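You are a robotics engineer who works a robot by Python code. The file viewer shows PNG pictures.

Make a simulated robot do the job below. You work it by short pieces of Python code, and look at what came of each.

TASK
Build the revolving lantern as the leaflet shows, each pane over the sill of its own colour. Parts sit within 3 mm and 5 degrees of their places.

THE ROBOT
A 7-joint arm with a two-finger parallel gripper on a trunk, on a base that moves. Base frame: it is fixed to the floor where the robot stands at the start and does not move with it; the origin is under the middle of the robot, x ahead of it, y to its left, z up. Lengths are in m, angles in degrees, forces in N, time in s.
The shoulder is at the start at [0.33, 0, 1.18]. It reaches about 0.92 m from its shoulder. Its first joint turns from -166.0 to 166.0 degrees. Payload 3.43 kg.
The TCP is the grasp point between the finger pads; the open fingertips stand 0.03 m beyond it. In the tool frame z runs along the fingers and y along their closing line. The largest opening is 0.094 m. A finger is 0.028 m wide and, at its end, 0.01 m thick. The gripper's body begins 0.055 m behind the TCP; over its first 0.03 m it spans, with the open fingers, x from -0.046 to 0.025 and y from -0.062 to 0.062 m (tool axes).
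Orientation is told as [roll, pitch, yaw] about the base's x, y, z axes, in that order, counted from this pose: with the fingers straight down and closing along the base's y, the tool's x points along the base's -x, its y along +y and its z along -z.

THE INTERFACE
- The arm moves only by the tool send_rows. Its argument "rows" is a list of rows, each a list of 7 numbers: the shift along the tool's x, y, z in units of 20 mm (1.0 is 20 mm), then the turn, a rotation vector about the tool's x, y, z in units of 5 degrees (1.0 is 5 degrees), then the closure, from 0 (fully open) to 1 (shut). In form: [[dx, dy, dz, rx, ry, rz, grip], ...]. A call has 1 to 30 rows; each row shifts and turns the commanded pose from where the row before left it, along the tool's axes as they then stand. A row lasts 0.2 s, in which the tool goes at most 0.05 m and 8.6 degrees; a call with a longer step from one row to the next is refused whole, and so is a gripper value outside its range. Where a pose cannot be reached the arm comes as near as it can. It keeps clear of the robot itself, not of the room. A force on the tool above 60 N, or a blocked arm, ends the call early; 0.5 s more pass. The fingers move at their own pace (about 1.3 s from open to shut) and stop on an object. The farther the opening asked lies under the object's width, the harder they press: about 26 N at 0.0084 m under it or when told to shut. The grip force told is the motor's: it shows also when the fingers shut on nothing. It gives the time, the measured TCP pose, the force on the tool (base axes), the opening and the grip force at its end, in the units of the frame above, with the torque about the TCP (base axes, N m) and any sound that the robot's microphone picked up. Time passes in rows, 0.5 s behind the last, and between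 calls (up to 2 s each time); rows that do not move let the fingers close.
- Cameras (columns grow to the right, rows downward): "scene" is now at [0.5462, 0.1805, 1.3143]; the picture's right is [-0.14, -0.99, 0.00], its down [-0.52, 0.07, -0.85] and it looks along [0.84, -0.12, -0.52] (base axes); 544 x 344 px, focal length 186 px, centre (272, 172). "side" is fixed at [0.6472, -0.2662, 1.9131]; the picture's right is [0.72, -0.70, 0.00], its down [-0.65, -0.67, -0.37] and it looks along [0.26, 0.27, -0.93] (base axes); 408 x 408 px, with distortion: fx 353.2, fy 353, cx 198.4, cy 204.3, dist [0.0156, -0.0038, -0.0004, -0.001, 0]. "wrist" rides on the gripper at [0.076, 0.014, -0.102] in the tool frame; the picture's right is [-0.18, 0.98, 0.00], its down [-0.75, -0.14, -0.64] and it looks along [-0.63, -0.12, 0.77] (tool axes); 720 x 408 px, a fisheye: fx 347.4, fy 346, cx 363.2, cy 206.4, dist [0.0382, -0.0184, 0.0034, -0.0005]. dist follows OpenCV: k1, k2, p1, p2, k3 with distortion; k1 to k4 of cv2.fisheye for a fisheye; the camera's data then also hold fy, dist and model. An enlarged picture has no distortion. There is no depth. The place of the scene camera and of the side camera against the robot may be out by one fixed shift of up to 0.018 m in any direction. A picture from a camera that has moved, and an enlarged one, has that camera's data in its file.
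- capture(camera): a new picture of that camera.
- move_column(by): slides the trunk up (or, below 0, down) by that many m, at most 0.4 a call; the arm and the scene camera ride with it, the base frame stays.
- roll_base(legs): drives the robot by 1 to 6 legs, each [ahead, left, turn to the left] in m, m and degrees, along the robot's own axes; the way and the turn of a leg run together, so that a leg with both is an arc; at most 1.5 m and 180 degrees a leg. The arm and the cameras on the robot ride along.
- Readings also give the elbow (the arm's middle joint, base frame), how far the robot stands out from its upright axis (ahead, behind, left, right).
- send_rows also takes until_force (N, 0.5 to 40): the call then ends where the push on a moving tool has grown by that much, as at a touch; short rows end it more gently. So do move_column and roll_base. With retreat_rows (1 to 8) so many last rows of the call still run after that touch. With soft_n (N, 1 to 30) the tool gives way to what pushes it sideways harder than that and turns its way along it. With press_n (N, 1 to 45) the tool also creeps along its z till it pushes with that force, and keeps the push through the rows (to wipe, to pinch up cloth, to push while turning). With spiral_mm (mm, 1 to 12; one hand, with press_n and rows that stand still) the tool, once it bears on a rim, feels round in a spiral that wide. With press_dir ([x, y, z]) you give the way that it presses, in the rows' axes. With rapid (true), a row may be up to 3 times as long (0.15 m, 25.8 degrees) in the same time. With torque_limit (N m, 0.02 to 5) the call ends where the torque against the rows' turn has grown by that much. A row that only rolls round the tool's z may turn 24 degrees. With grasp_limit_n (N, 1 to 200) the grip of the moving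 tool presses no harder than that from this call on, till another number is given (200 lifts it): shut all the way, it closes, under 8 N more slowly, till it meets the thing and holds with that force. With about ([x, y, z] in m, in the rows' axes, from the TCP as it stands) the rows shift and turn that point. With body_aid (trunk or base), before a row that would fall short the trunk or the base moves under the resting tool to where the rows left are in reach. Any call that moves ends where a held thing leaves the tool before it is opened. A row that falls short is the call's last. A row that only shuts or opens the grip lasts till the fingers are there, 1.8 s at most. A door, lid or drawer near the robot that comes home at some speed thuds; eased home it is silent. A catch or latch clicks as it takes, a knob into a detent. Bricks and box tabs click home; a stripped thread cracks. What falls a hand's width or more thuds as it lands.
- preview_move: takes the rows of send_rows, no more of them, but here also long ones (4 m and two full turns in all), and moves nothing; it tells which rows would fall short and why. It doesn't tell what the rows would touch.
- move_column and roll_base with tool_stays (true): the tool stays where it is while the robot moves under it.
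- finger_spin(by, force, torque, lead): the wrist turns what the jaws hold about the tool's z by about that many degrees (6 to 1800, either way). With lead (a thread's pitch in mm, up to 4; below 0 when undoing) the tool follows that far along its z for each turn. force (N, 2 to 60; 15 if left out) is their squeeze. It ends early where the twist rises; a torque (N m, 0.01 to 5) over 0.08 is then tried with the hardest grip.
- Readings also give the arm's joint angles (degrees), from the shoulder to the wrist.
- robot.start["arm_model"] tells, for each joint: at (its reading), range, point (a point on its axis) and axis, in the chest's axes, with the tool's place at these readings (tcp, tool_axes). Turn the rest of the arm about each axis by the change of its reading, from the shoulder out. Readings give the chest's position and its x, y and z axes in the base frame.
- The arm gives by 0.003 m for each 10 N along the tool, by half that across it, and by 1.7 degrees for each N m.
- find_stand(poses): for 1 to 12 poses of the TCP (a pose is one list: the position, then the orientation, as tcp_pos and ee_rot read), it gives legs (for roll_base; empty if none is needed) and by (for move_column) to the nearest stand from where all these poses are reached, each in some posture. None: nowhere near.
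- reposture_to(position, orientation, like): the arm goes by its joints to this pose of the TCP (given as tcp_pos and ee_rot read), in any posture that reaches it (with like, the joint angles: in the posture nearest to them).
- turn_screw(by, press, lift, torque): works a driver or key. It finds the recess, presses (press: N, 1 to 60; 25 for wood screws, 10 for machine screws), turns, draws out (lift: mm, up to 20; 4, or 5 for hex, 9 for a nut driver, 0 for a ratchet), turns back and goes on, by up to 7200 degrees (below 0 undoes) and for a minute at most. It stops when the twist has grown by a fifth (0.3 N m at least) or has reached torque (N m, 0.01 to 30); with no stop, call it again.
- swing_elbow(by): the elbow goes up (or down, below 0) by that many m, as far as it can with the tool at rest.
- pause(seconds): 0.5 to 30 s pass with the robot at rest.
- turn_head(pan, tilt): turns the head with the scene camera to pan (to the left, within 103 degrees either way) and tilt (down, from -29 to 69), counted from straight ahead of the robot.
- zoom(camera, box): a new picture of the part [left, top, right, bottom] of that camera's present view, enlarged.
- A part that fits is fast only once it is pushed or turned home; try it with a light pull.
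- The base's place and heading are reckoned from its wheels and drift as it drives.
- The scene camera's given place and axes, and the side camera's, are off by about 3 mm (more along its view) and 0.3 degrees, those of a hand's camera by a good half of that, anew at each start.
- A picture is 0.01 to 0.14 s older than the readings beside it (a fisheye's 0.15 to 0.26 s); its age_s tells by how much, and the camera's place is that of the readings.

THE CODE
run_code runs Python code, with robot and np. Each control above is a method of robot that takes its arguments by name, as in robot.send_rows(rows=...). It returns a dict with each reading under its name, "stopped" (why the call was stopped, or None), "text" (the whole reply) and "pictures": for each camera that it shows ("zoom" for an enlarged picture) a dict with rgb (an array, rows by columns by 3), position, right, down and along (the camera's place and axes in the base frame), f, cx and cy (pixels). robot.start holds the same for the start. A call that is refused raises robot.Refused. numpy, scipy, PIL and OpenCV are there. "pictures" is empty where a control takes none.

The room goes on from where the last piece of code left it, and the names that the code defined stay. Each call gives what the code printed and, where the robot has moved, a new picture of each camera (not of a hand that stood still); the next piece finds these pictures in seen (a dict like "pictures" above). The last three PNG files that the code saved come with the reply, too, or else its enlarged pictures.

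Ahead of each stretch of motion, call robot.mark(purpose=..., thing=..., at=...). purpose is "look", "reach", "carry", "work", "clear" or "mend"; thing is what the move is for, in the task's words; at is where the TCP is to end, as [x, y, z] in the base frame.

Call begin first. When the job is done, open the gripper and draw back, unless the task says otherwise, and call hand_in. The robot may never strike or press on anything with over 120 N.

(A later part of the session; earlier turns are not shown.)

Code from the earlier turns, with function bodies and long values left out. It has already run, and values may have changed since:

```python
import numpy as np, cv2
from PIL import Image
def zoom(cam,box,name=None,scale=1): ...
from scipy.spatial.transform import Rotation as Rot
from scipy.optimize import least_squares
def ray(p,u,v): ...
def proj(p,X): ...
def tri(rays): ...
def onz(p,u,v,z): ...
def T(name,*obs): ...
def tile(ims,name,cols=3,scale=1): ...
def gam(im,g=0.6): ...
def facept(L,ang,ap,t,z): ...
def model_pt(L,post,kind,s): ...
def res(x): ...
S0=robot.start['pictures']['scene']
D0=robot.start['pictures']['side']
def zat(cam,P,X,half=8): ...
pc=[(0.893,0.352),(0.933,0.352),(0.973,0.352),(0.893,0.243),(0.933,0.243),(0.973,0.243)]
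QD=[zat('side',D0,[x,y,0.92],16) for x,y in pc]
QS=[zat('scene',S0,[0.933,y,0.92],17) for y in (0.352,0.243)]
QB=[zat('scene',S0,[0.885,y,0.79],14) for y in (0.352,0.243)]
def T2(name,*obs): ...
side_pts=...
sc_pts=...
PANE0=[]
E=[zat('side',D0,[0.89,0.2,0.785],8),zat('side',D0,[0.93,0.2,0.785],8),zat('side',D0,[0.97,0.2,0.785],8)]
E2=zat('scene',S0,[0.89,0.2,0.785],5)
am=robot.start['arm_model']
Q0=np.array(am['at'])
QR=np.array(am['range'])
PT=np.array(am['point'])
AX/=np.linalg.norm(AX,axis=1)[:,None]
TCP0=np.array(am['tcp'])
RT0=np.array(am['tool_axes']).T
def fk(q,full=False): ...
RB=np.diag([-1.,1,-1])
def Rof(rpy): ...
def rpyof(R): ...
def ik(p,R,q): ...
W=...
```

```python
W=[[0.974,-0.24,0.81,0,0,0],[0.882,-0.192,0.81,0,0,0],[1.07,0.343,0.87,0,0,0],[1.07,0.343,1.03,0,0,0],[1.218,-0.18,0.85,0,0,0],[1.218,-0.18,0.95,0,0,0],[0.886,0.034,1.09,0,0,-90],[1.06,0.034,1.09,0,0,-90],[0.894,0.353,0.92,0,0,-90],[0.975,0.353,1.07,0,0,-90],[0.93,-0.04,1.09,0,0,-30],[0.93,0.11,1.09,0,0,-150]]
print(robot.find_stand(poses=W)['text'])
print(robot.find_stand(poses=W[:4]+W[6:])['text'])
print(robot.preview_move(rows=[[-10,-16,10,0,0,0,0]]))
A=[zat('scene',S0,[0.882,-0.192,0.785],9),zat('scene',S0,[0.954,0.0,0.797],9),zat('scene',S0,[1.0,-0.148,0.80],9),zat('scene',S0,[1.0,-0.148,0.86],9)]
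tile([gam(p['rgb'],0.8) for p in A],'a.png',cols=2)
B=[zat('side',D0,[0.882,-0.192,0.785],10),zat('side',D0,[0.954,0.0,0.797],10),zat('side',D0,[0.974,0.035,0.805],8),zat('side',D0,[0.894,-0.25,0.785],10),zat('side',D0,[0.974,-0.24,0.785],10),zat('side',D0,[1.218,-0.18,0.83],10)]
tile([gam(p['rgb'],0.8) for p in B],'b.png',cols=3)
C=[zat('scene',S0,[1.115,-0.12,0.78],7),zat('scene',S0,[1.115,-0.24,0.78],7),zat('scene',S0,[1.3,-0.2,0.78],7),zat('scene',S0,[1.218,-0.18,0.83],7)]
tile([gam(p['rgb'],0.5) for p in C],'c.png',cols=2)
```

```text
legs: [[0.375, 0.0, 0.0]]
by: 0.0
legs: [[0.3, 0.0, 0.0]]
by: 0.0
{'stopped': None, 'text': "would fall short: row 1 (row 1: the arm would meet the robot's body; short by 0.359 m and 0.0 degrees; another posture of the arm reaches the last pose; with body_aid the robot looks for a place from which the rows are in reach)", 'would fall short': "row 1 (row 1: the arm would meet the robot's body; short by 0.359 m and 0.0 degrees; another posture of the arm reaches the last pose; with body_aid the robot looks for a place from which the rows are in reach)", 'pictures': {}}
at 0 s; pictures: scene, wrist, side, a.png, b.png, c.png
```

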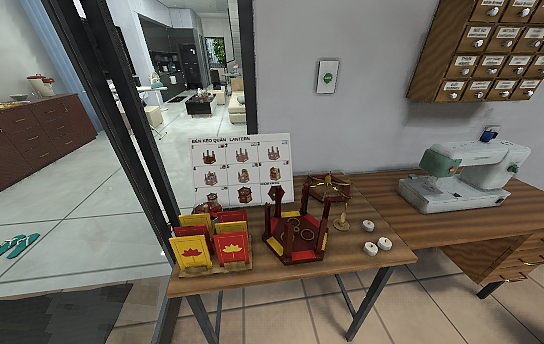

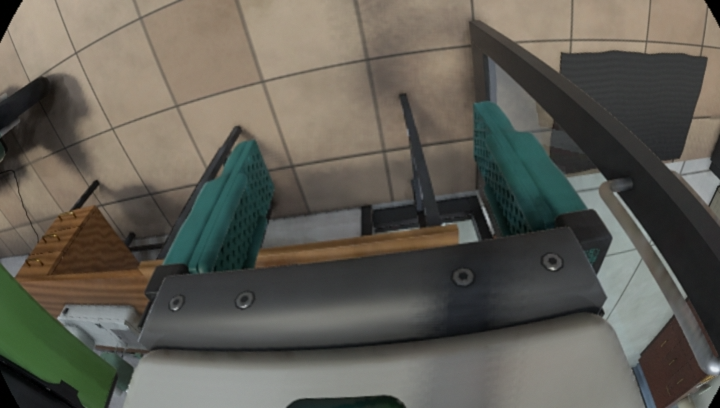

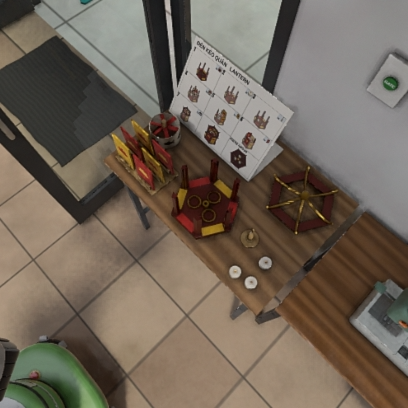

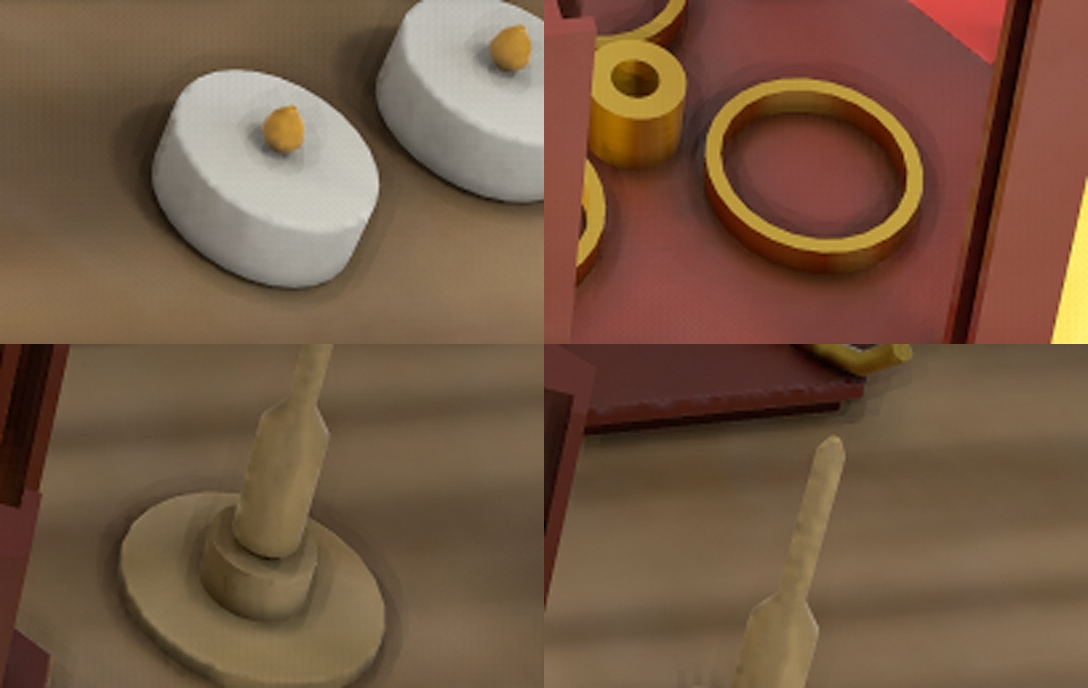

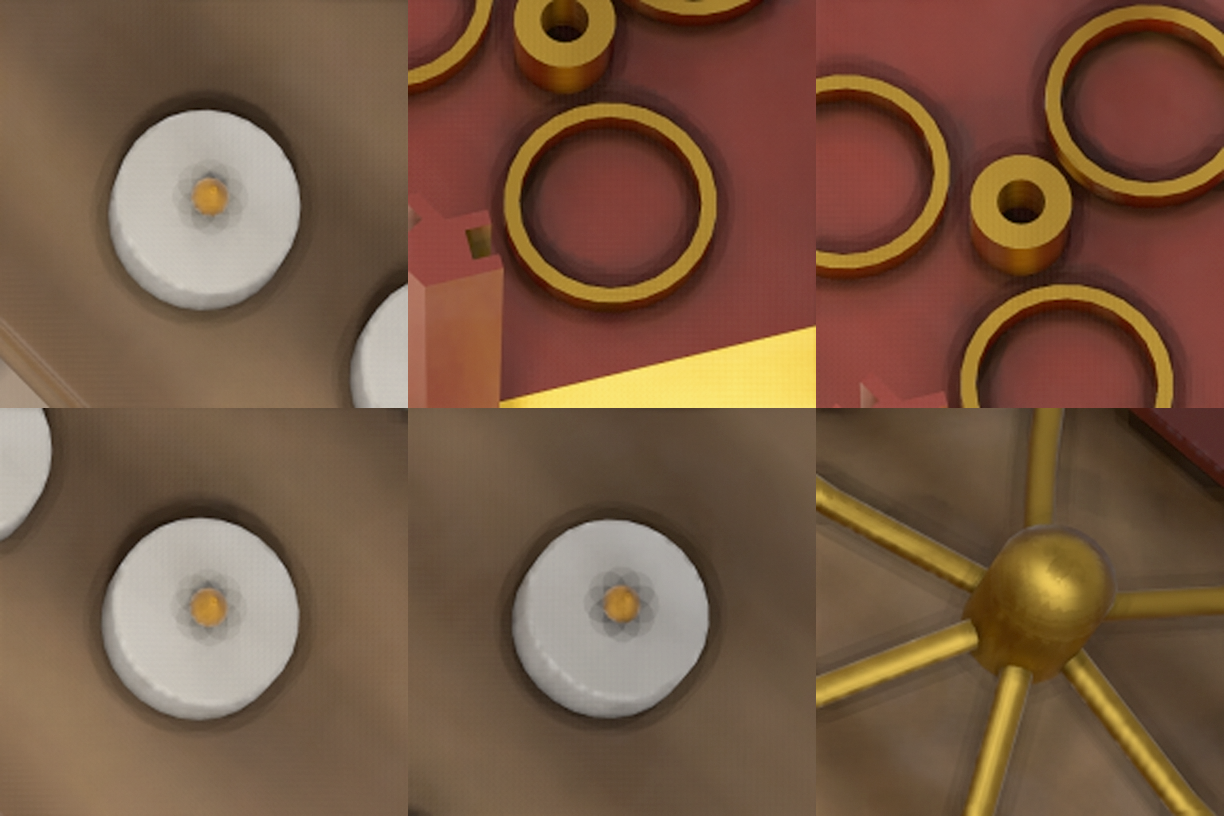

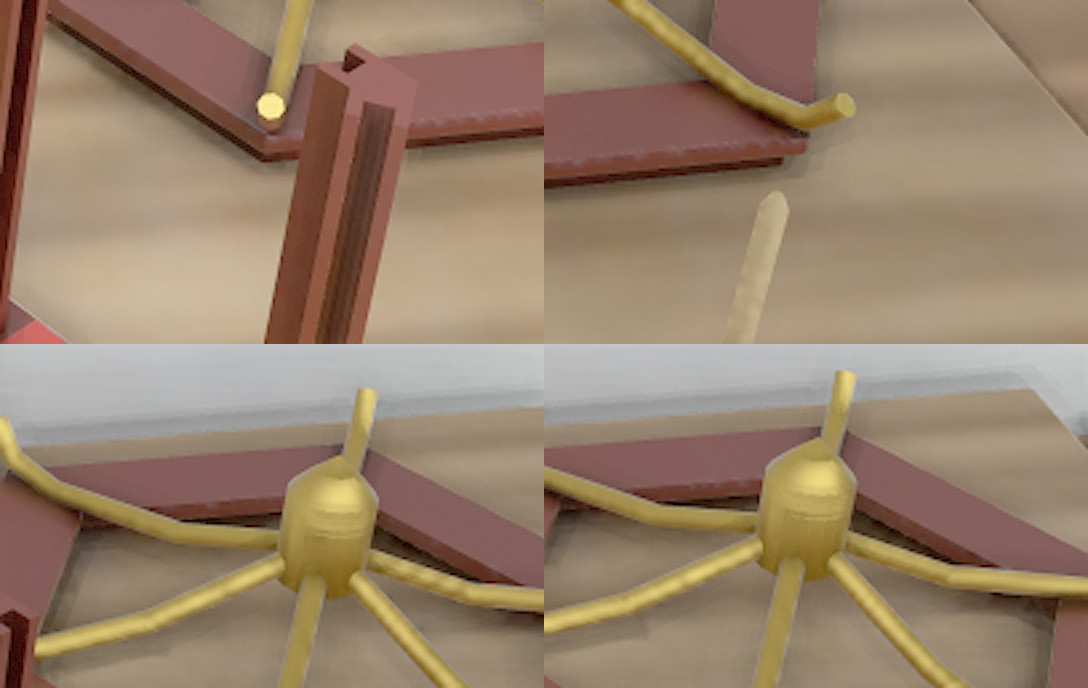

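```python
def mkrows(p0,R0,poses,grip):
    rows=[];p=np.array(p0,float);R=R0
    for k,(p1,R1) in enumerate(poses):
        d=R.T@(np.array(p1)-p)/0.02; r=Rot.from_matrix(R.T@R1).as_rotvec(degrees=True)/5
        g=grip[k] if np.ndim(grip) else grip
        rows.append([float(v) for v in np.r_[d,r,g]]); p=np.array(p1,float);R=R1
    return rows
st=robot.start
def prev(wps,off=(0,0,0),s=None):
    s=s or st
    r=robot.preview_move(rows=mkrows(s['tcp_pos'],Rof(s['ee_rot']),[(np.array(w[:3])-off,Rof([0,0,w[3]])) for w in wps],0))
    return r['text'][:260]
for dx in (0.2,0.25,0.3):
    off=np.array([dx,0,0]); print('dx',dx)
    a=[[0.4376+dx+0.25,0.36,1.08,0],[0.4376+dx+0.35,0.1,1.05,0]]
    print(prev(a+[[0.882,-0.192,0.95,0],[0.882,-0.192,0.81,0],[0.882,-0.192,1.0,0],[0.954,0.07,1.0,0],[0.954,0.07,0.83,0]],off))
    print(prev(a+[[1.218,-0.18,1.0,0],[1.218,-0.18,0.85,0]],off))
    print(prev(a+[[0.894,0.353,1.0,-90],[0.894,0.353,0.92,-90],[0.894,0.353,1.09,-90],[1.06,0.034,1.09,-90],[0.93,0.11,1.09,-150],[0.93,-0.04,1.09,-30],[0.886,0.034,1.09,-90],[0.886,0.034,0.93,-90]],off))
```

```text
dx 0.2
would fall short: row 1, 2, 3, 4, 5, 6, 7 (row 1: the arm would meet the robot's body; short by 0.043 m and 0.0 degrees; another posture of the arm reaches the last pose; with body_aid the robot looks for a place from which the rows are in reach)
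would fall short: row 1, 2, 3, 4 (row 1: the arm would meet the robot's body; short by 0.043 m and 0.0 degrees; the last pose is in reach with the trunk moved by -0.05 m; with body_aid the robot looks for a place from which the rows are in reach)
would fall short: row 1, 2, 3, 4, 5, 6, 7, 8, 9, 10 (row 1: the arm would meet the robot's body; short by 0.043 m and 0.0 degrees; another posture of the arm reaches the last pose; with body_aid the robot looks for a place from which the rows are in reach)
dx 0.25
would fall short: row 1, 2, 3, 4, 5, 6, 7 (row 1: the arm would meet the robot's body; short by 0.043 m and 0.0 degrees; another posture of the arm reaches the last pose; with body_aid the robot looks for a place from which the rows are in reach)
would fall short: row 1, 2, 3, 4 (row 1: the arm would meet the robot's body; short by 0.043 m and 0.0 degrees; another posture of the arm reaches the last pose; with body_aid the robot looks for a place from which the rows are in reach)
would fall short: row 1, 2, 3, 6, 7, 8, 9, 10 (row 1: the arm would meet the robot's body; short by 0.043 m and 0.0 degrees; another posture of the arm reaches the last pose; with body_aid the robot looks for a place from which the rows are in reach)
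dx 0.3
would fall short: row 1, 2, 3, 4, 5, 6, 7 (row 1: the arm would meet the robot's body; short by 0.043 m and 0.0 degrees; another posture of the arm reaches the last pose; with body_aid the robot looks for a place from which the rows are in reach)
would fall short: row 1, 2, 3, 4 (row 1: the arm would meet the robot's body; short by 0.043 m and 0.0 degrees; another posture of the arm reaches the last pose; with body_aid the robot looks for a place from which the rows are in reach)
would fall short: row 1, 2, 3, 6, 7, 8, 9, 10 (row 1: the arm would meet the robot's body; short by 0.043 m and 0.0 degrees; another posture of the arm reaches the last pose; with body_aid the robot looks for a place from which the rows are in reach)
at 0 s; pictures: scene, wrist, side
```

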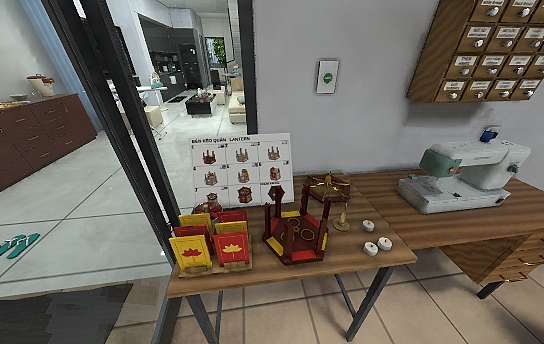

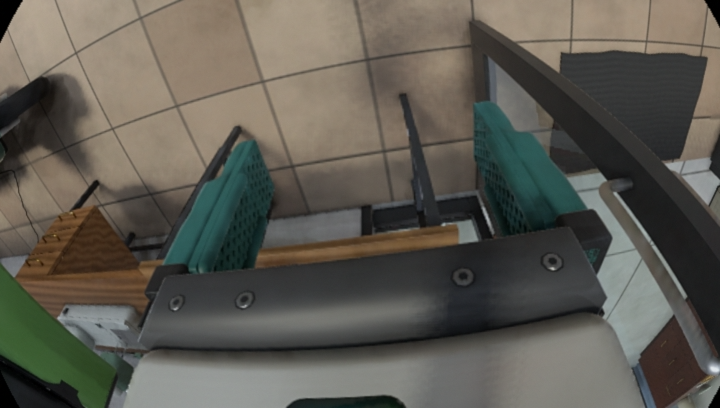

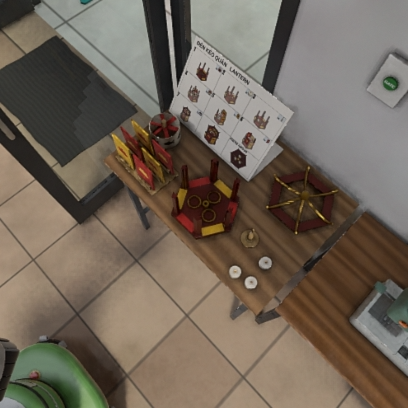

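```python
import time
for z in (1.05,1.0,0.95,0.9,0.85):
    t=time.time()
    print(z,prev([[0.50,0.40,z,0],[0.69,0.36,z,0],[0.79,0.1,z,0],[0.70,-0.1,z,0],[0.6,-0.19,z,0]]),round(time.time()-t,1))
```

```text
1.05 would fall short: row 2 (row 2: the arm would meet the robot's body; short by 0.037 m and 0.0 degrees; another posture of the arm reaches the last pose; with body_aid the robot looks for a place from which the rows are in reach) 0.5
1.0 every row is in reach 0.3
0.95 every row is in reach 0.4
0.9 every row is in reach 0.3
0.85 every row is in reach 0.3
at 0 s; pictures: scene, wrist, side
```

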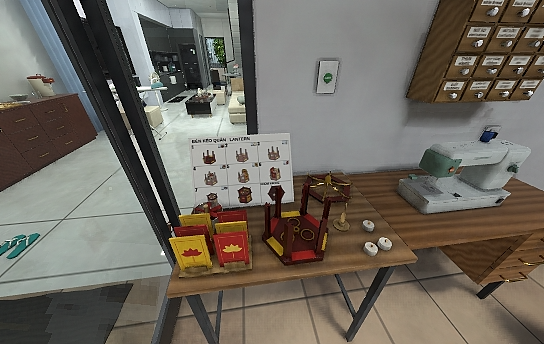

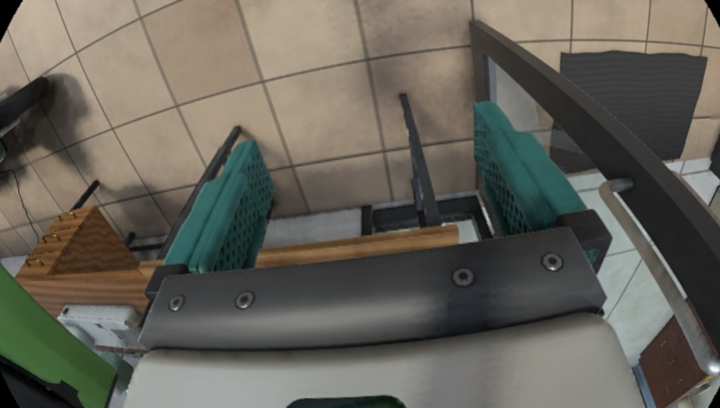

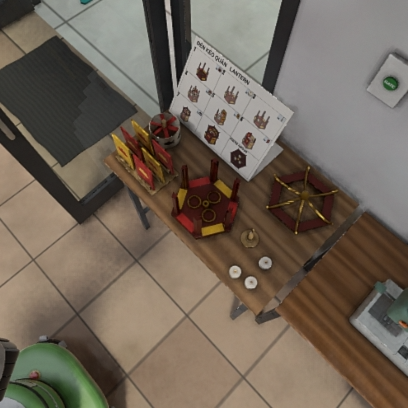

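```python
for dx,dy,dz in [(0.27,0,0.12),(0.31,0,0.12),(0.35,0,0.12),(0.31,0,0.16),(0.31,-0.04,0.12)]:
    off=np.array([dx,dy,dz]); print(off)
    a=[[0.52+dx,0.38+dy,1.0+dz,0],[0.69+dx,0.30+dy,0.97+dz,0]]
    print(' ',prev(a+[[0.95,-0.05,1.0,0],[0.882,-0.192,0.95,0],[0.882,-0.192,0.81,0],[0.882,-0.192,1.0,0],[0.954,0.07,1.0,0],[0.954,0.07,0.83,0],[0.954,0.07,1.0,0],[1.07,0.343,1.0,0],[1.07,0.343,0.87,0]],off)[:150])
    print(' ',prev(a+[[1.218,-0.18,1.0,0],[1.218,-0.18,0.85,0]],off)[:150])
    print(' ',prev(a+[[0.894,0.353,1.0,-90],[0.894,0.353,0.92,-90],[0.894,0.353,1.09,-90],[1.06,0.034,1.09,-90],[0.93,0.11,1.09,-150],[0.93,0.11,0.93,-150],[0.93,0.11,1.0,-150],[0.893,0.243,1.0,-90],[0.893,0.243,1.09,-90],[0.93,-0.04,1.09,-30],[0.93,-0.04,0.93,-30],[0.886,0.034,1.09,-90],[0.886,0.034,0.93,-90]],off)[:150])
```

```text
[0.27 0.   0.12]
  every row is in reach
  every row is in reach
  every row is in reach
[0.31 0.   0.12]
  every row is in reach
  every row is in reach
  every row is in reach
[0.35 0.   0.12]
  every row is in reach
  every row is in reach
  would fall short: row 14 (row 14: the arm would meet the robot's body; short by 0.014 m and 5.0 degrees; another posture of the arm reaches the last p
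[0.31 0.   0.16]
  every row is in reach
  every row is in reach
  every row is in reach
[ 0.31 -0.04  0.12]
  every row is in reach
  every row is in reach
  every row is in reach
at 0 s; pictures: scene, wrist, side
```

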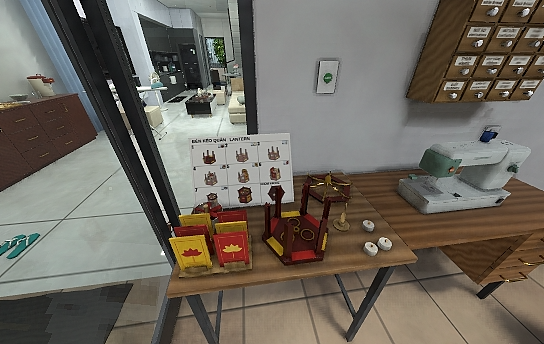

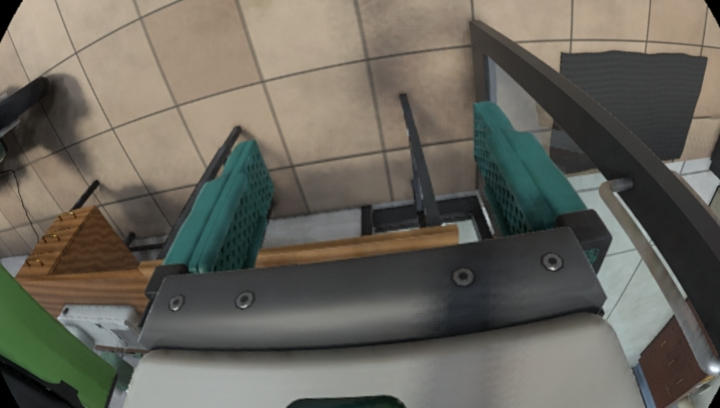

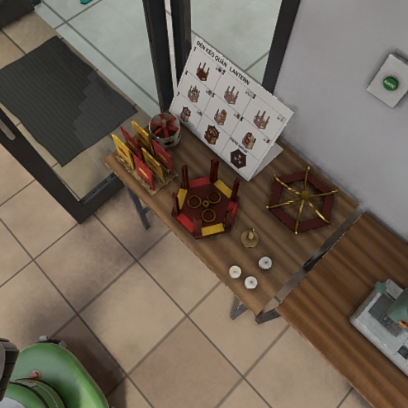

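```python
from scipy.ndimage import map_coordinates, gaussian_filter
def circ(c,r,z,a0=0,a1=360,n=48):
    a=np.radians(np.linspace(a0,a1,n,endpoint=(a1-a0)<360))
    P=np.stack([c[0]+r*np.cos(a),c[1]+r*np.sin(a),np.full(n,z)],1); Tn=np.stack([-np.sin(a),np.cos(a),np.zeros(n)],1)
    return P,Tn
def seg(a,b,n=8,m=0.12):
    a=np.array(a,float);b=np.array(b,float);t=np.linspace(m,1-m,n)[:,None]
    return a+(b-a)*t,np.tile((b-a)/np.linalg.norm(b-a),(n,1))
def cat(*cs): return np.vstack([c[0] for c in cs]),np.vstack([c[1] for c in cs])
def smooth(p,s=1.0):
    k='_sm%g'%s
    if k not in p: p[k]=np.stack([gaussian_filter(np.sqrt(p['rgb'][...,i].astype(float))*16,s) for i in range(3)],-1)
    return p[k]
def edges(p,P,Tn,rng,thr=1.5,cam=None):
    cam=cam or p
    uv=proj(cam,P); t=proj(cam,P+Tn*1e-4)-uv; t/=np.linalg.norm(t,axis=1)[:,None]; nr=np.stack([t[:,1],-t[:,0]],1)
    s=np.arange(-rng-1,rng+1.01,0.25); im=smooth(p)
    prof=0
    for o in (-1.5,0,1.5):
        xy=uv[:,None]+nr[:,None]*s[None,:,None]+t[:,None]*o
        prof=prof+np.stack([map_coordinates(im[...,i],[xy[...,1]-.5,xy[...,0]-.5],order=1,mode='nearest') for i in range(3)],-1)/3
    g=np.linalg.norm(prof[:,4:]-prof[:,:-4],axis=-1); s=s[2:-2]
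    gw=g*np.exp(-0.5*(s/(rng*1.2))**2)
    j=gw.argmax(1); h,w=im.shape[:2]
    off=np.zeros(len(j))
    for i,k in enumerate(j):
        lo=max(0,k-5);hi=min(len(s),k+6); ww=np.maximum(g[i,lo:hi]-0.6*g[i,k],0); off[i]=(ww*s[lo:hi]).sum()/max(ww.sum(),1e-9)
    ok=(g[np.arange(len(j)),j]>thr)&(j>0)&(j<len(s)-1)&(uv[:,0]>3)&(uv[:,0]<w-3)&(uv[:,1]>3)&(uv[:,1]<h-3)
    return uv+nr*off[:,None],nr,ok
def fitedges(model,x0,rngs=(8,4,3),thr=1.5,prior=None,fs=0.7):
    # model(x)-> list of (pic,P,T[,cam])
    x=np.array(x0,float)
    for rng in rngs:
        M=model(x); E=[edges(m[0],m[1],m[2],rng,thr,m[3] if len(m)>3 else None) for m in M]
        def r(x):
            out=[(((proj(m[3] if len(m)>3 else m[0],m[1])-e[0])*e[1]).sum(1))[e[2]] for m,e in zip(model(x),E)]
            if prior is not None: out.append(np.atleast_1d(prior(x)))
            return np.concatenate(out)
        s=least_squares(r,x,loss='cauchy',f_scale=fs,x_scale='jac',diff_step=None); x=s.x
    rr=r(x); return x,float(np.median(np.abs(rr))),len(rr)
def overlay(M,name,cols=2,scale=2,g=0.8):
    ims={};order=[]
    for m in M:
        p=m[0];k=id(p)
        if k not in ims: ims[k]=cv2.resize(gam(p['rgb'],g),None,fx=scale,fy=scale,interpolation=cv2.INTER_CUBIC);order.append(k)
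        for u,v in proj(m[3] if len(m)>3 else p,m[1])*scale-0.5:
            if abs(u)<1e4 and abs(v)<1e4: cv2.circle(ims[k],(int(u*16),int(v*16)),20,(0,255,255),-1,cv2.LINE_AA,4)
    L=[ims[k] for k in order];h=max(i.shape[0] for i in L);w=max(i.shape[1] for i in L)
    tile([np.pad(i,((0,h-i.shape[0]),(0,w-i.shape[1]),(0,0))) for i in L],name,cols=min(cols,len(L)))
def shifted(p,d): q={k:v for k,v in p.items() if k!='rgb' and k[0]!='_'}; q['position']=np.array(p['position'])+d; return q
def azim(p,c): return np.degrees(np.arctan2(p['position'][1]-c[1],p['position'][0]-c[0]))
def mlight(x):
    c=x[:2];r,zt,zb=x[2:5]; cam=shifted(A[0],[0,x[5],0]); a=azim(A[0],c); b=azim(B[0],c)
    return [(A[0],*cat(circ(c,r,zt),circ(c,r,zb,a-70,a+70,20)),cam),(B[0],*cat(circ(c,r,zt,b+100,b+260,24),circ(c,r,zb,b-70,b+70,20)))]
x,e,n=fitedges(mlight,[0.882,-0.192,0.019,0.791,0.773,-0.002]);print('light',x,e,n);M1=mlight(x)
def mring(x):
    c=x[:2];ri,ro,zt,zb=x[2:6]; cam=shifted(A[1],[0,x[6],0]); a=azim(A[1],c); b=azim(B[1],c); s=x[7:9];rs,rh,zs=x[9:12]
    return [(A[1],*cat(circ(c,ri,zt),circ(c,ro,zt),circ(c,ro,zb,a-60,a+60,20),circ(s,rs,zs,-200,20,20),circ(s,rh,zs,n=16)),cam),(B[1],*cat(circ(c,ri,zt),circ(c,ro,zt))),(B[2],*cat(circ(s,rs,zs,n=24),circ(s,rh,zs,n=16)))]
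x,e,n=fitedges(mring,[0.9536,0.0,0.0195,0.0225,0.799,0.792,-0.0012,0.9738,0.0344,0.009,0.004,0.809],rngs=(5,3,3));print('ring',x,e,n);M2=mring(x)
overlay(M1+M2,'a.png',cols=3,scale=1)
```

```text
light [ 0.881  -0.1927  0.0188  0.7942  0.7767 -0.0032] 0.24251699966695117 111
ring [ 0.9529 -0.0008  0.0195  0.0229  0.8013  0.7946 -0.0021  0.9728  0.0337  0.01    0.0051  0.8103] 0.2300454470633426 252
at 0 s; pictures: a.png
```

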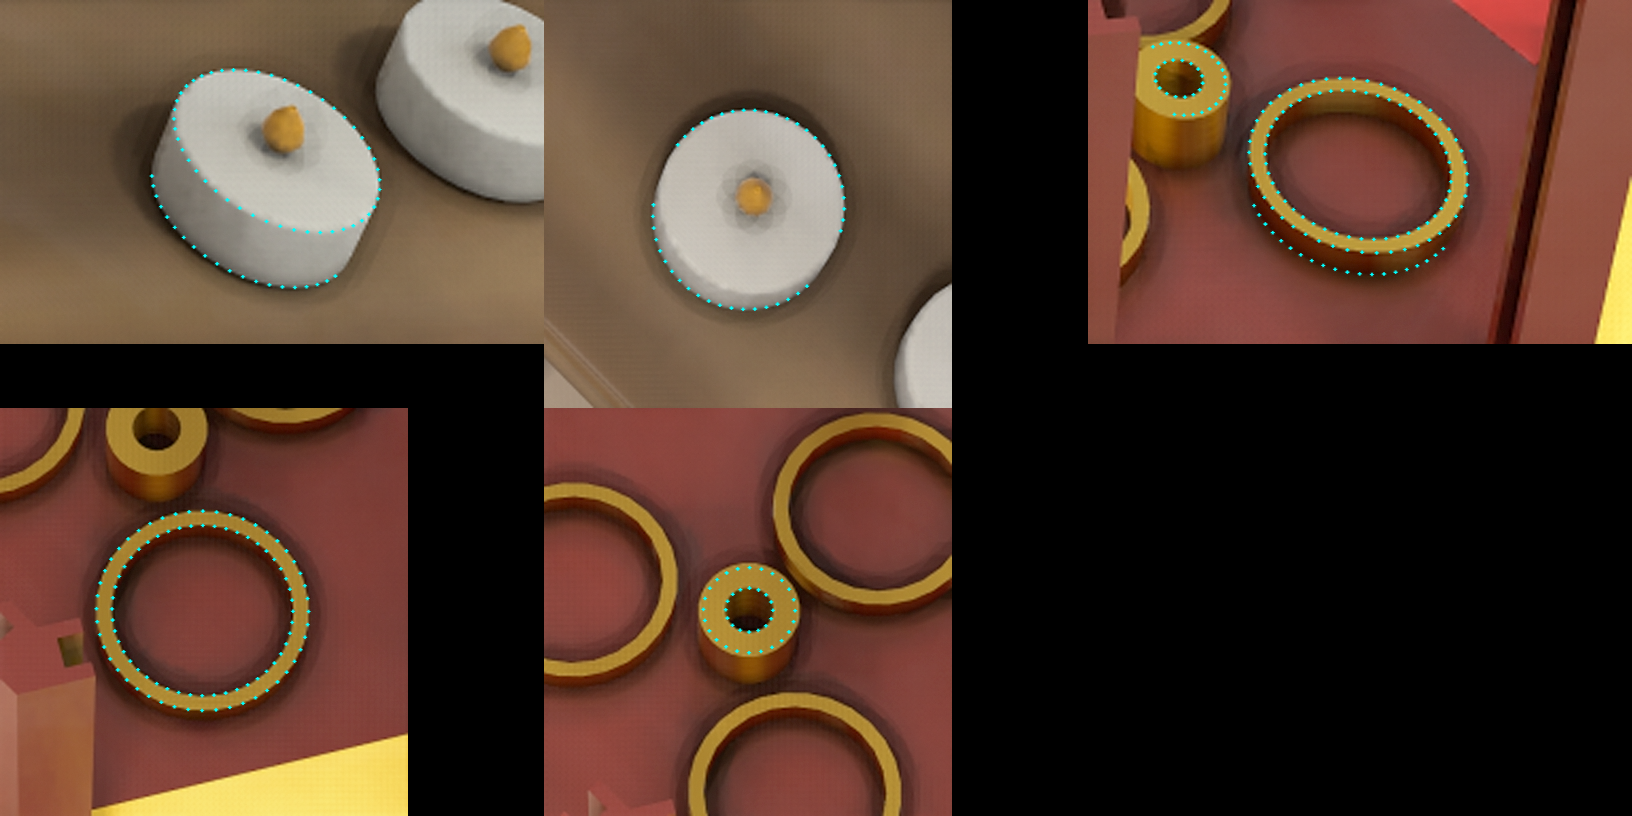

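```python
def onaxis(p,u,v,c):
    o,d=ray(p,u,v); t=((np.array(c[:2])-o[:2])@d[:2])/(d[:2]@d[:2]); X=o+t*d
    s=np.cross(np.r_[d[:2]/np.linalg.norm(d[:2]),0],np.r_[X[:2]-c[:2],0])[2]
    return round(X[2],4),round(s,4)
c=np.array([1.0,-0.149])
for nm,p,u,v in [('tip',A[3],836-544,436-344),('needle L',A[3],797-544,530-344),('needle R',A[3],824-544,535-344),('neck L',A[3],780-544,594-344),('neck R',A[3],807-544,602-344),('shoulder L',A[3],750-544,608-344),('shoulder R',A[3],819-544,626-344),('body low L',A[2],235,522-344),('body low R',A[2],305,538-344),('collar L',A[2],207,530-344),('collar R',A[2],317,555-344),('collar foot L',A[2],202,575-344),('disc L',A[2],121,555-344),('disc R',A[2],384,620-344)]:
    print(nm,onaxis(p,u,v,c))
Dd=zat('side',D0,[1.07,0.343,0.82],24); Ds=zat('scene',S0,[1.07,0.343,0.84],14)
def mdrum(x):
    c=x[:2];r,zt,zb,rk,zk=x[2:7]; a=azim(Ds,c); b=azim(Dd,c)
    return [(Ds,*cat(circ(c,r,zt,a+70,a+270,40),circ(c,rk,zk,n=16))),(Dd,*cat(circ(c,r,zt),circ(c,r,zb,b,b+75,20),circ(c,rk,zk,n=16)))]
x,e,n=fitedges(mdrum,[1.0696,0.3429,0.052,0.835,0.774,0.0078,0.8664],rngs=(10,6,3));print('drum',x,e,n);M1=mdrum(x);DRUM0=x
Rd=zat('side',D0,[1.218,-0.18,0.79],42); Rs=zat('scene',S0,[1.218,-0.18,0.80],21)
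def hexa(c,yaw,ap,z,faces=range(6),n=8,m=0.15):
    L=dict(x=c[0],y=c[1],yaw=yaw);h=ap*np.tan(np.pi/6)
    return cat(*[seg(facept(L,60*k,ap,-h,z),facept(L,60*k,ap,h,z),n,m) for k in faces])
def mroof(x):
    c=x[:2];yaw,ao,ai,zt=x[2:6]
    return [(Rs,*cat(hexa(c,yaw,ao,zt,[0,1,4,5]),hexa(c,yaw,ai,zt,[2,3,4]))),(Rd,*cat(hexa(c,yaw,ao,zt),hexa(c,yaw,ai,zt)))]
x,e,n=fitedges(mroof,[1.22,-0.179,0,0.103,0.078,0.787],rngs=(8,5,3));print('roof',x,e,n);M2=mroof(x);ROOF0=x
overlay(M1+M2,'a.png',cols=2,scale=1.5)
```

```text
tip (np.float64(0.8828), np.float64(0.0012))
needle L (np.float64(0.8543), np.float64(0.0038))
needle R (np.float64(0.8553), np.float64(-0.0018))
neck L (np.float64(0.835), np.float64(0.0037))
neck R (np.float64(0.8352), np.float64(-0.0021))
shoulder L (np.float64(0.8284), np.float64(0.009))
shoulder R (np.float64(0.8296), np.float64(-0.0059))
body low L (np.float64(0.7939), np.float64(0.0082))
body low R (np.float64(0.7962), np.float64(-0.0072))
collar L (np.float64(0.7888), np.float64(0.0136))
collar R (np.float64(0.7924), np.float64(-0.0106))
collar foot L (np.float64(0.7744), np.float64(0.0122))
disc L (np.float64(0.7732), np.float64(0.0307))
disc R (np.float64(0.781), np.float64(-0.028))
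drum [1.0693 0.3427 0.0515 0.8381 0.7662 0.0078 0.8685] 0.787561425849519 108
roof [ 1.2256 -0.1807  0.0135  0.1043  0.0756  0.7853] 0.4948474070100317 151
at 0 s; pictures: a.png
```

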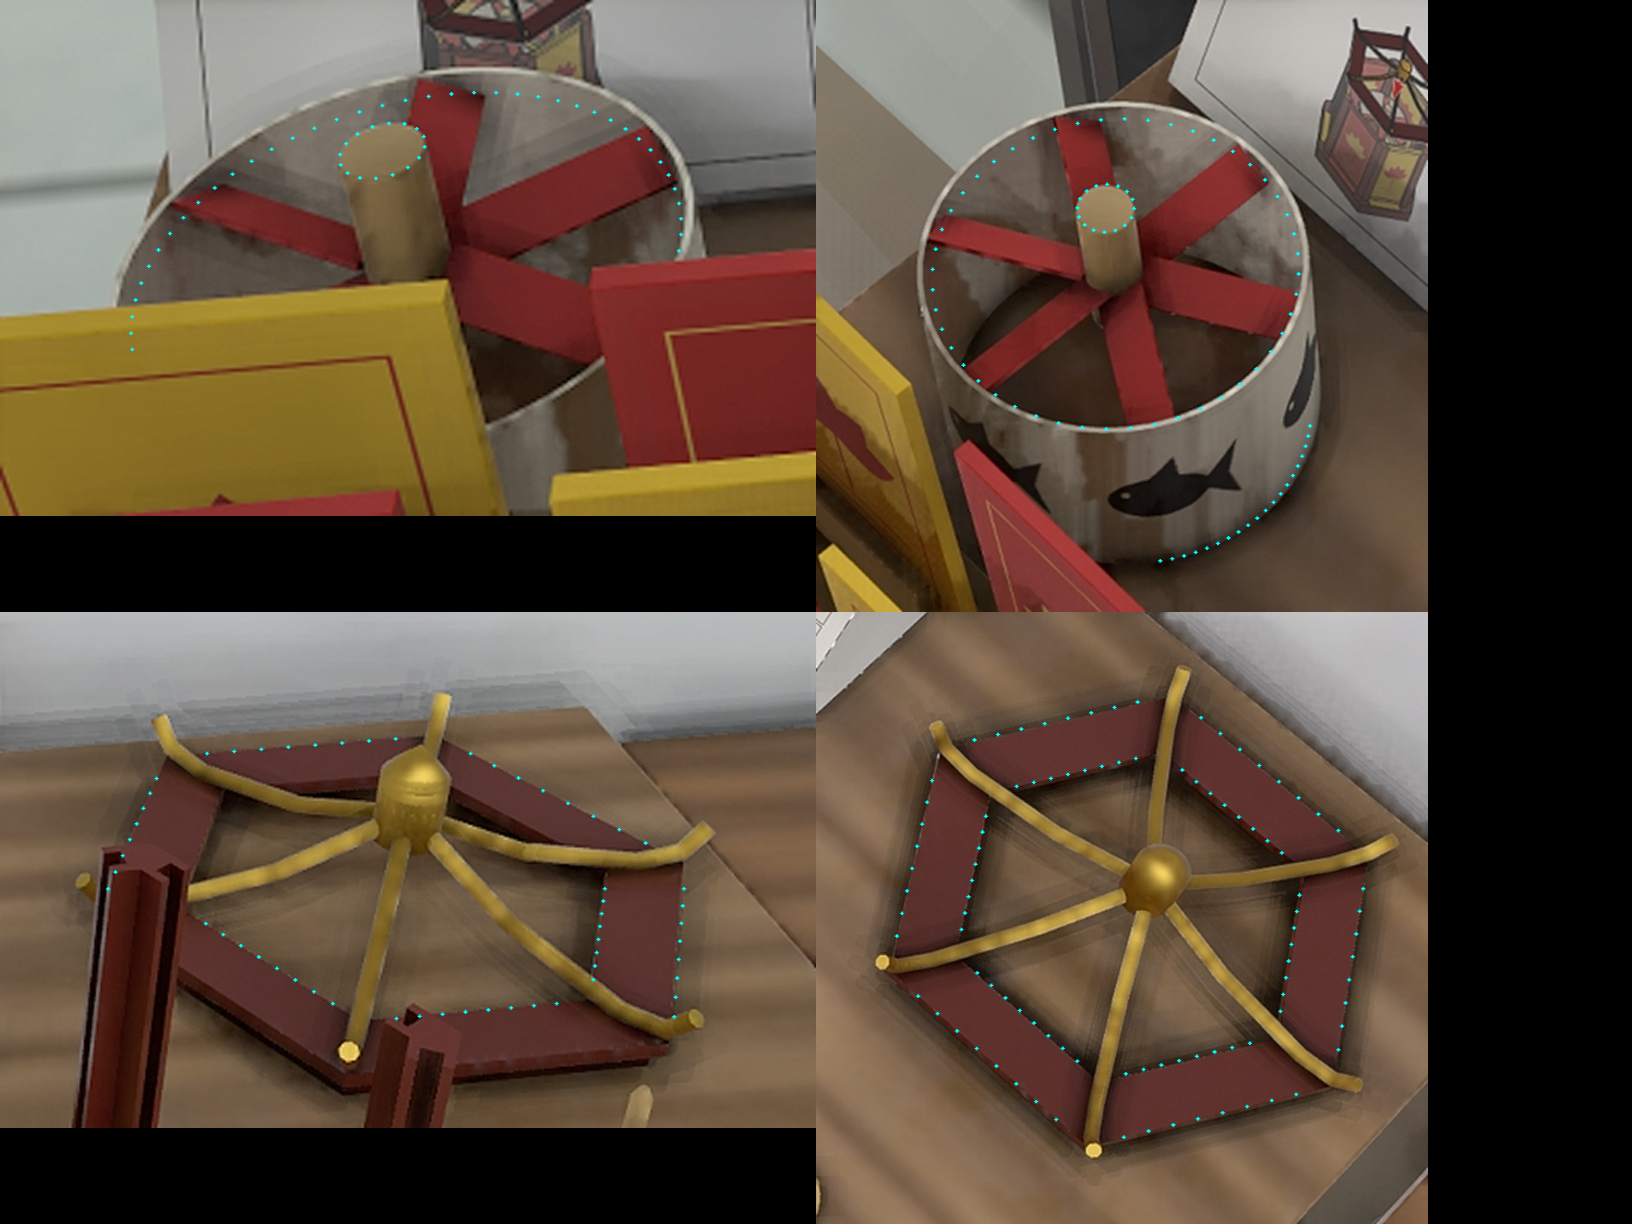

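```python
x,e,n=fitedges(mdrum,[1.0696,0.3429,0.0545,0.842,0.774,0.0078,0.8684],rngs=(6,4,3));print('drum',x,e,n);M1=mdrum(x);DRUM0=x
c=np.array([1.2256,-0.1807])
for nm,p,u,v in [('tip',C[3],822-544,437-344),('cyl top L',C[3],767-544,470-344),('cyl top R',C[3],857-544,482-344),('cyl low L',C[3],758-544,540-344),('cyl low R',C[3],848-544,545-344),('rib root R',C[3],848-544,543-344)]:
    print(nm,onaxis(p,u,v,c))
print('knob tip',T2('tip',(C[3],822-544,437-344),(B[5],1066-816,571-408)))
# near right corner of roof: ring top corner, ring bottom corner, skirt bottom corner
L=dict(x=1.2256,y=-0.1807,yaw=0)
for ap,z in [(0.1043,0.7853),(0.1043,0.7813),(0.1043,0.7793),(0.099,0.771),(0.099,0.774),(0.097,0.771),(0.097,0.774)]:
    h=ap*np.tan(np.pi/6);print(ap,z,proj(C[1],facept(L,180,ap,h,z))+[544,0],proj(C[0],facept(L,180,ap,-h,z)))
F=[zat('scene',S0,[1.122,-0.24,0.78],4),zat('scene',S0,[1.122,-0.12,0.78],4)]
tile([gam(p['rgb'],0.5) for p in F],'b.png',cols=1,scale=2)
overlay(M1,'a.png',cols=2,scale=1.5)
```

```text
drum [1.0688 0.3426 0.0533 0.8425 0.7697 0.0078 0.8689] 0.2836014677571075 130
tip (np.float64(0.8524), np.float64(-0.0004))
cyl top L (np.float64(0.8382), np.float64(0.013))
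cyl top R (np.float64(0.8397), np.float64(-0.0122))
cyl low L (np.float64(0.8136), np.float64(0.0119))
cyl low R (np.float64(0.8178), np.float64(-0.0132))
rib root R (np.float64(0.8185), np.float64(-0.0131))
tip [ 1.2216 -0.1811  0.8533] [2.1 2.1]
knob tip [ 1.2216 -0.1811  0.8533]
0.1043 0.7853 [[812.1795 141.5782]] [[267.8044 140.7164]]
0.1043 0.7813 [[808.9943 152.8861]] [[265.6708 152.1195]]
0.1043 0.7793 [[807.4078 158.5183]] [[264.6081 157.7987]]
0.099 0.771 [[781.1523 170.1895]] [[263.8476 167.1483]]
0.099 0.774 [[783.4588 161.8452]] [[265.423  158.7389]]
0.097 0.771 [[773.7636 165.8616]] [[265.2023 161.8857]]
0.097 0.774 [[776.0517 157.5247]] [[266.7768 153.4851]]
at 0 s; pictures: b.png, a.png
```

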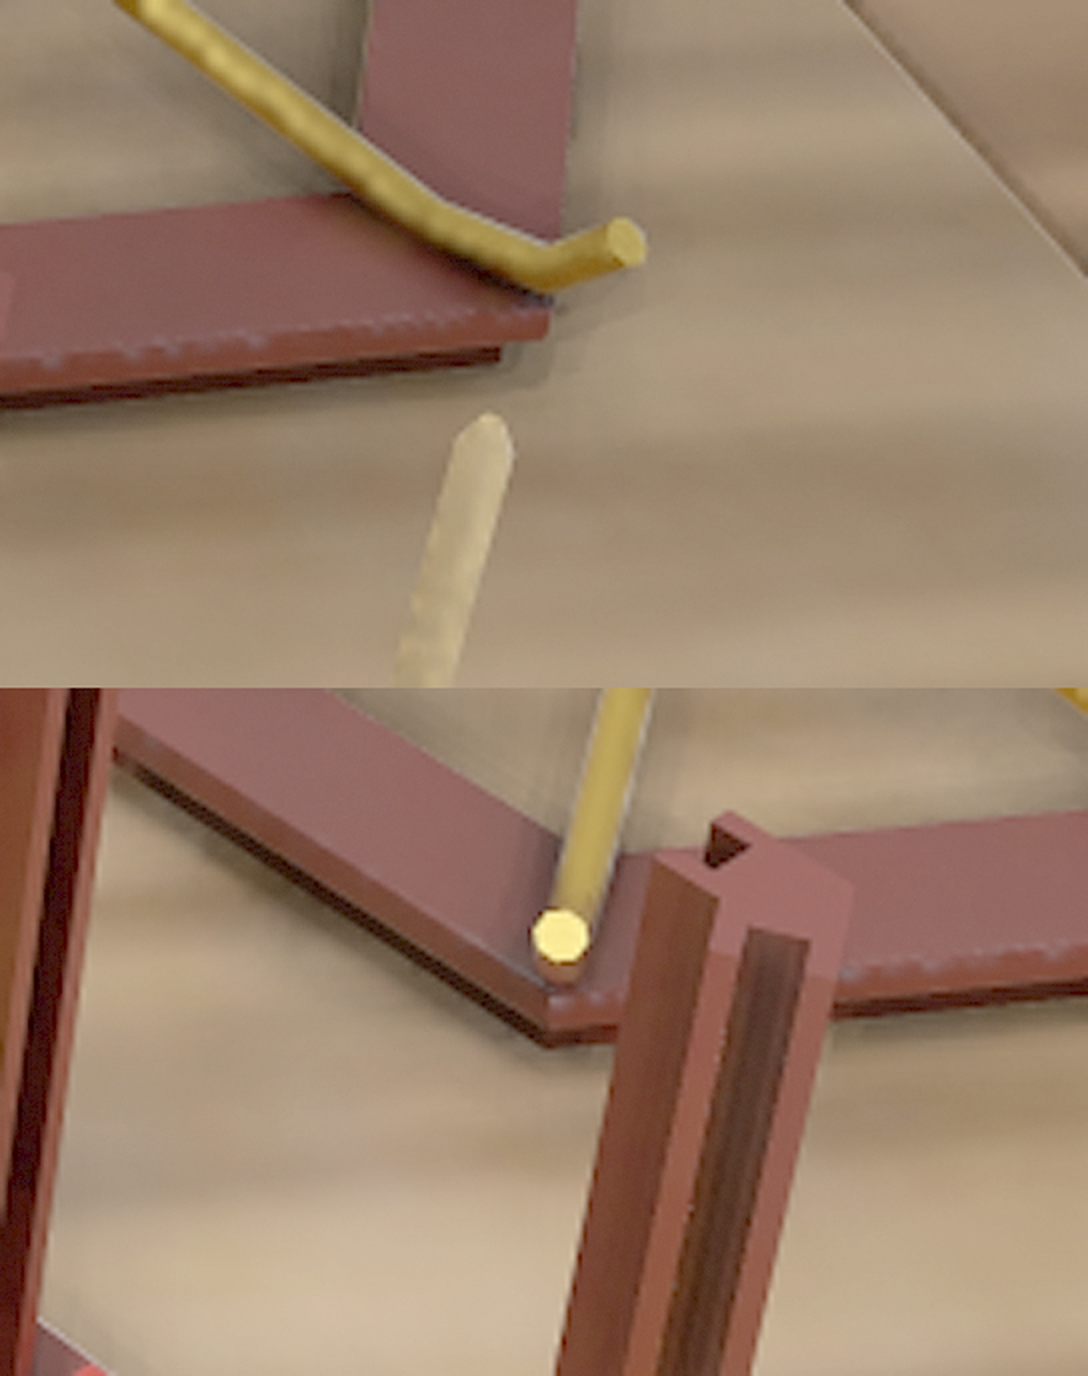

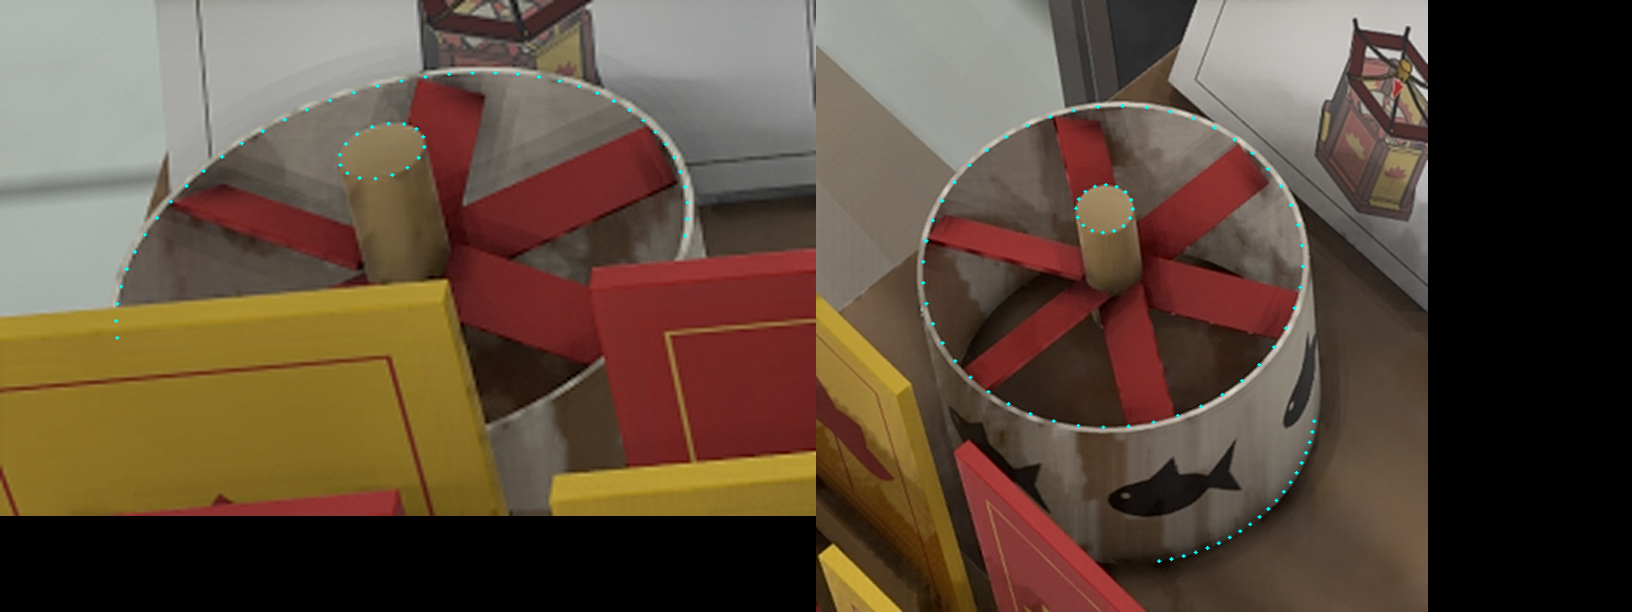

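```python
def show(r):
    print('stop:',r['stopped'],'| t',r['clock'],'tcp',r['tcp_pos'],r['ee_rot'],'F',r['contact_force'],'M',r['moment'],'w',r['grip_width'],'gf',r['grip_force'])
    print('   q',r['joint angles'],'elbow',r['elbow'],'chest',r['chest position'],'base',r['robot x, y, heading'])
    for l in r['text'].split('\n'):
        if not any(l.startswith(k) for k in ['clock','tcp_pos','ee_rot','contact_force','moment','grip_','joint angles','elbow','trunk travel','robot x','stands out','chest','head pan']): print('   >',l[:300])
robot.mark(purpose='reach',thing='tea light',at=[0.7176,0.3274,1.145])
r=robot.move_column(by=0.13,tool_stays=True);show(r)
r=robot.roll_base(legs=[[0.28,0,0]]);show(r)
cur=r
```

```text
stop: None | t 2.6 tcp [0.4395, 0.3273, 1.1447] [0.0, 0.0, 0.0] F [-1.1, 0.9, -0.3] M [0.0, -0.01, 0.02] w 0.0938 gf 0.0
   q [-129.5, 78.4, 74.9, 122.3, -88.0, -108.9, 9.1] elbow [0.1264, 0.3055, 1.2437] chest [0.3298, 0.0009, 1.3105] base [-0.005, 0.0001, 0.2]
stop: None | t 5.4 tcp [0.7194, 0.3246, 1.1453] [0.0, 0.0, -0.1] F [-1.1, -0.3, 0.4] M [0.01, 0.02, -0.04] w 0.0938 gf 0.0
   q [-129.5, 78.4, 74.8, 122.3, -88.0, -108.9, 9.0] elbow [0.4077, 0.3024, 1.2446] chest [0.611, -0.0004, 1.3104] base [0.2827, -0.002, 0.1]
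at 5 s; pictures: scene, wrist, side
```

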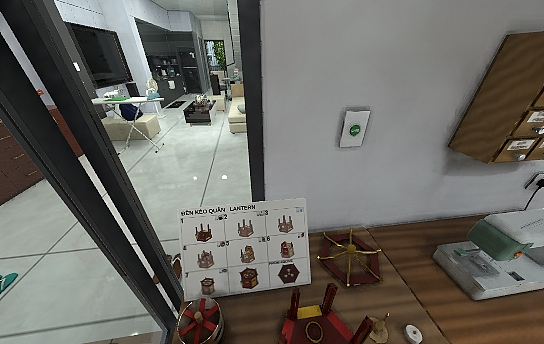

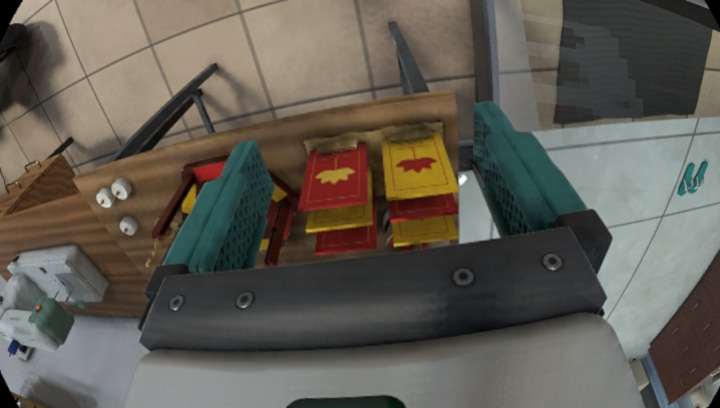

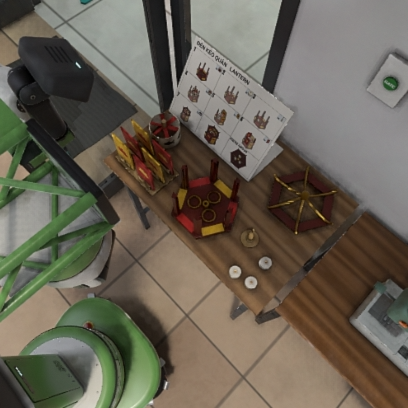

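```python
robot.mark(purpose='look',thing='lantern parts on the table',at=[0.7194,0.3246,1.1453])
r=robot.turn_head(pan=-20,tilt=66);show(r);cur=r
LOG=[]
def snap(cam):
    r=robot.capture(camera=cam); p=r['pictures'][cam]; return p
def wz(box):
    p=robot.zoom(camera='wrist',box=[float(b) for b in box])['pictures']['zoom']; p['tcp']=np.array(cur['tcp_pos']);p['rot']=np.array(cur['ee_rot']); return p
W0=snap('wrist');S1=snap('scene')
print({k:v for k,v in W0.items() if k!='rgb'});print({k:v for k,v in S1.items() if k!='rgb'})
Wr0=wz([290,125,480,250]);print({k:v for k,v in Wr0.items() if k!='rgb'},Wr0['rgb'].shape)
Image.fromarray(Wr0['rgb']).resize((1440,816),Image.LANCZOS).save('a.png')
```

```text
stop: None | t 6.8 tcp [0.7199, 0.3252, 1.1449] [0.0, 0.0, -0.1] F [-0.5, 0.5, -0.3] M [-0.02, -0.02, 0.02] w 0.0938 gf 0.0
   q [-129.5, 78.4, 74.8, 122.3, -88.0, -108.9, 9.0] elbow [0.4058, 0.3021, 1.2476] chest [0.6104, -0.0008, 1.3104] base [0.2822, -0.002, 0.1]
{'position': array([0.643 , 0.3404, 1.2452]), 'right': array([0.1845, 0.9828, 0.0003]), 'down': array([ 0.7531, -0.1415,  0.6425]), 'along': array([ 0.6316, -0.1184, -0.7663]), 'f': 347.4, 'cx': 363.2, 'cy': 206.4, 'fy': 346.0, 'dist': array([ 0.0382, -0.0184,  0.0034, -0.0005]), 'model': 'fisheye', 'age_s': 0.233}
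{'position': array([0.7865, 0.1705, 1.3914]), 'right': array([-0.3438, -0.939 ,  0.0002]), 'down': array([-0.8573,  0.3138, -0.408 ]), 'along': array([ 0.3831, -0.1404, -0.913 ]), 'f': 186.1, 'cx': 272.0, 'cy': 172.0, 'age_s': 0.013}
{'position': array([0.643 , 0.3404, 1.2452]), 'right': array([0.1845, 0.9828, 0.0003]), 'down': array([ 0.7531, -0.1415,  0.6425]), 'along': array([ 0.6316, -0.1184, -0.7663]), 'f': 1260.0, 'cx': 273.5, 'cy': 433.6, 'age_s': 0.233, 'tcp': array([0.7199, 0.3252, 1.1449]), 'rot': array([ 0. ,  0. , -0.1])} (720, 720, 3)
at 7 s; pictures: scene, wrist, side, a.png
```

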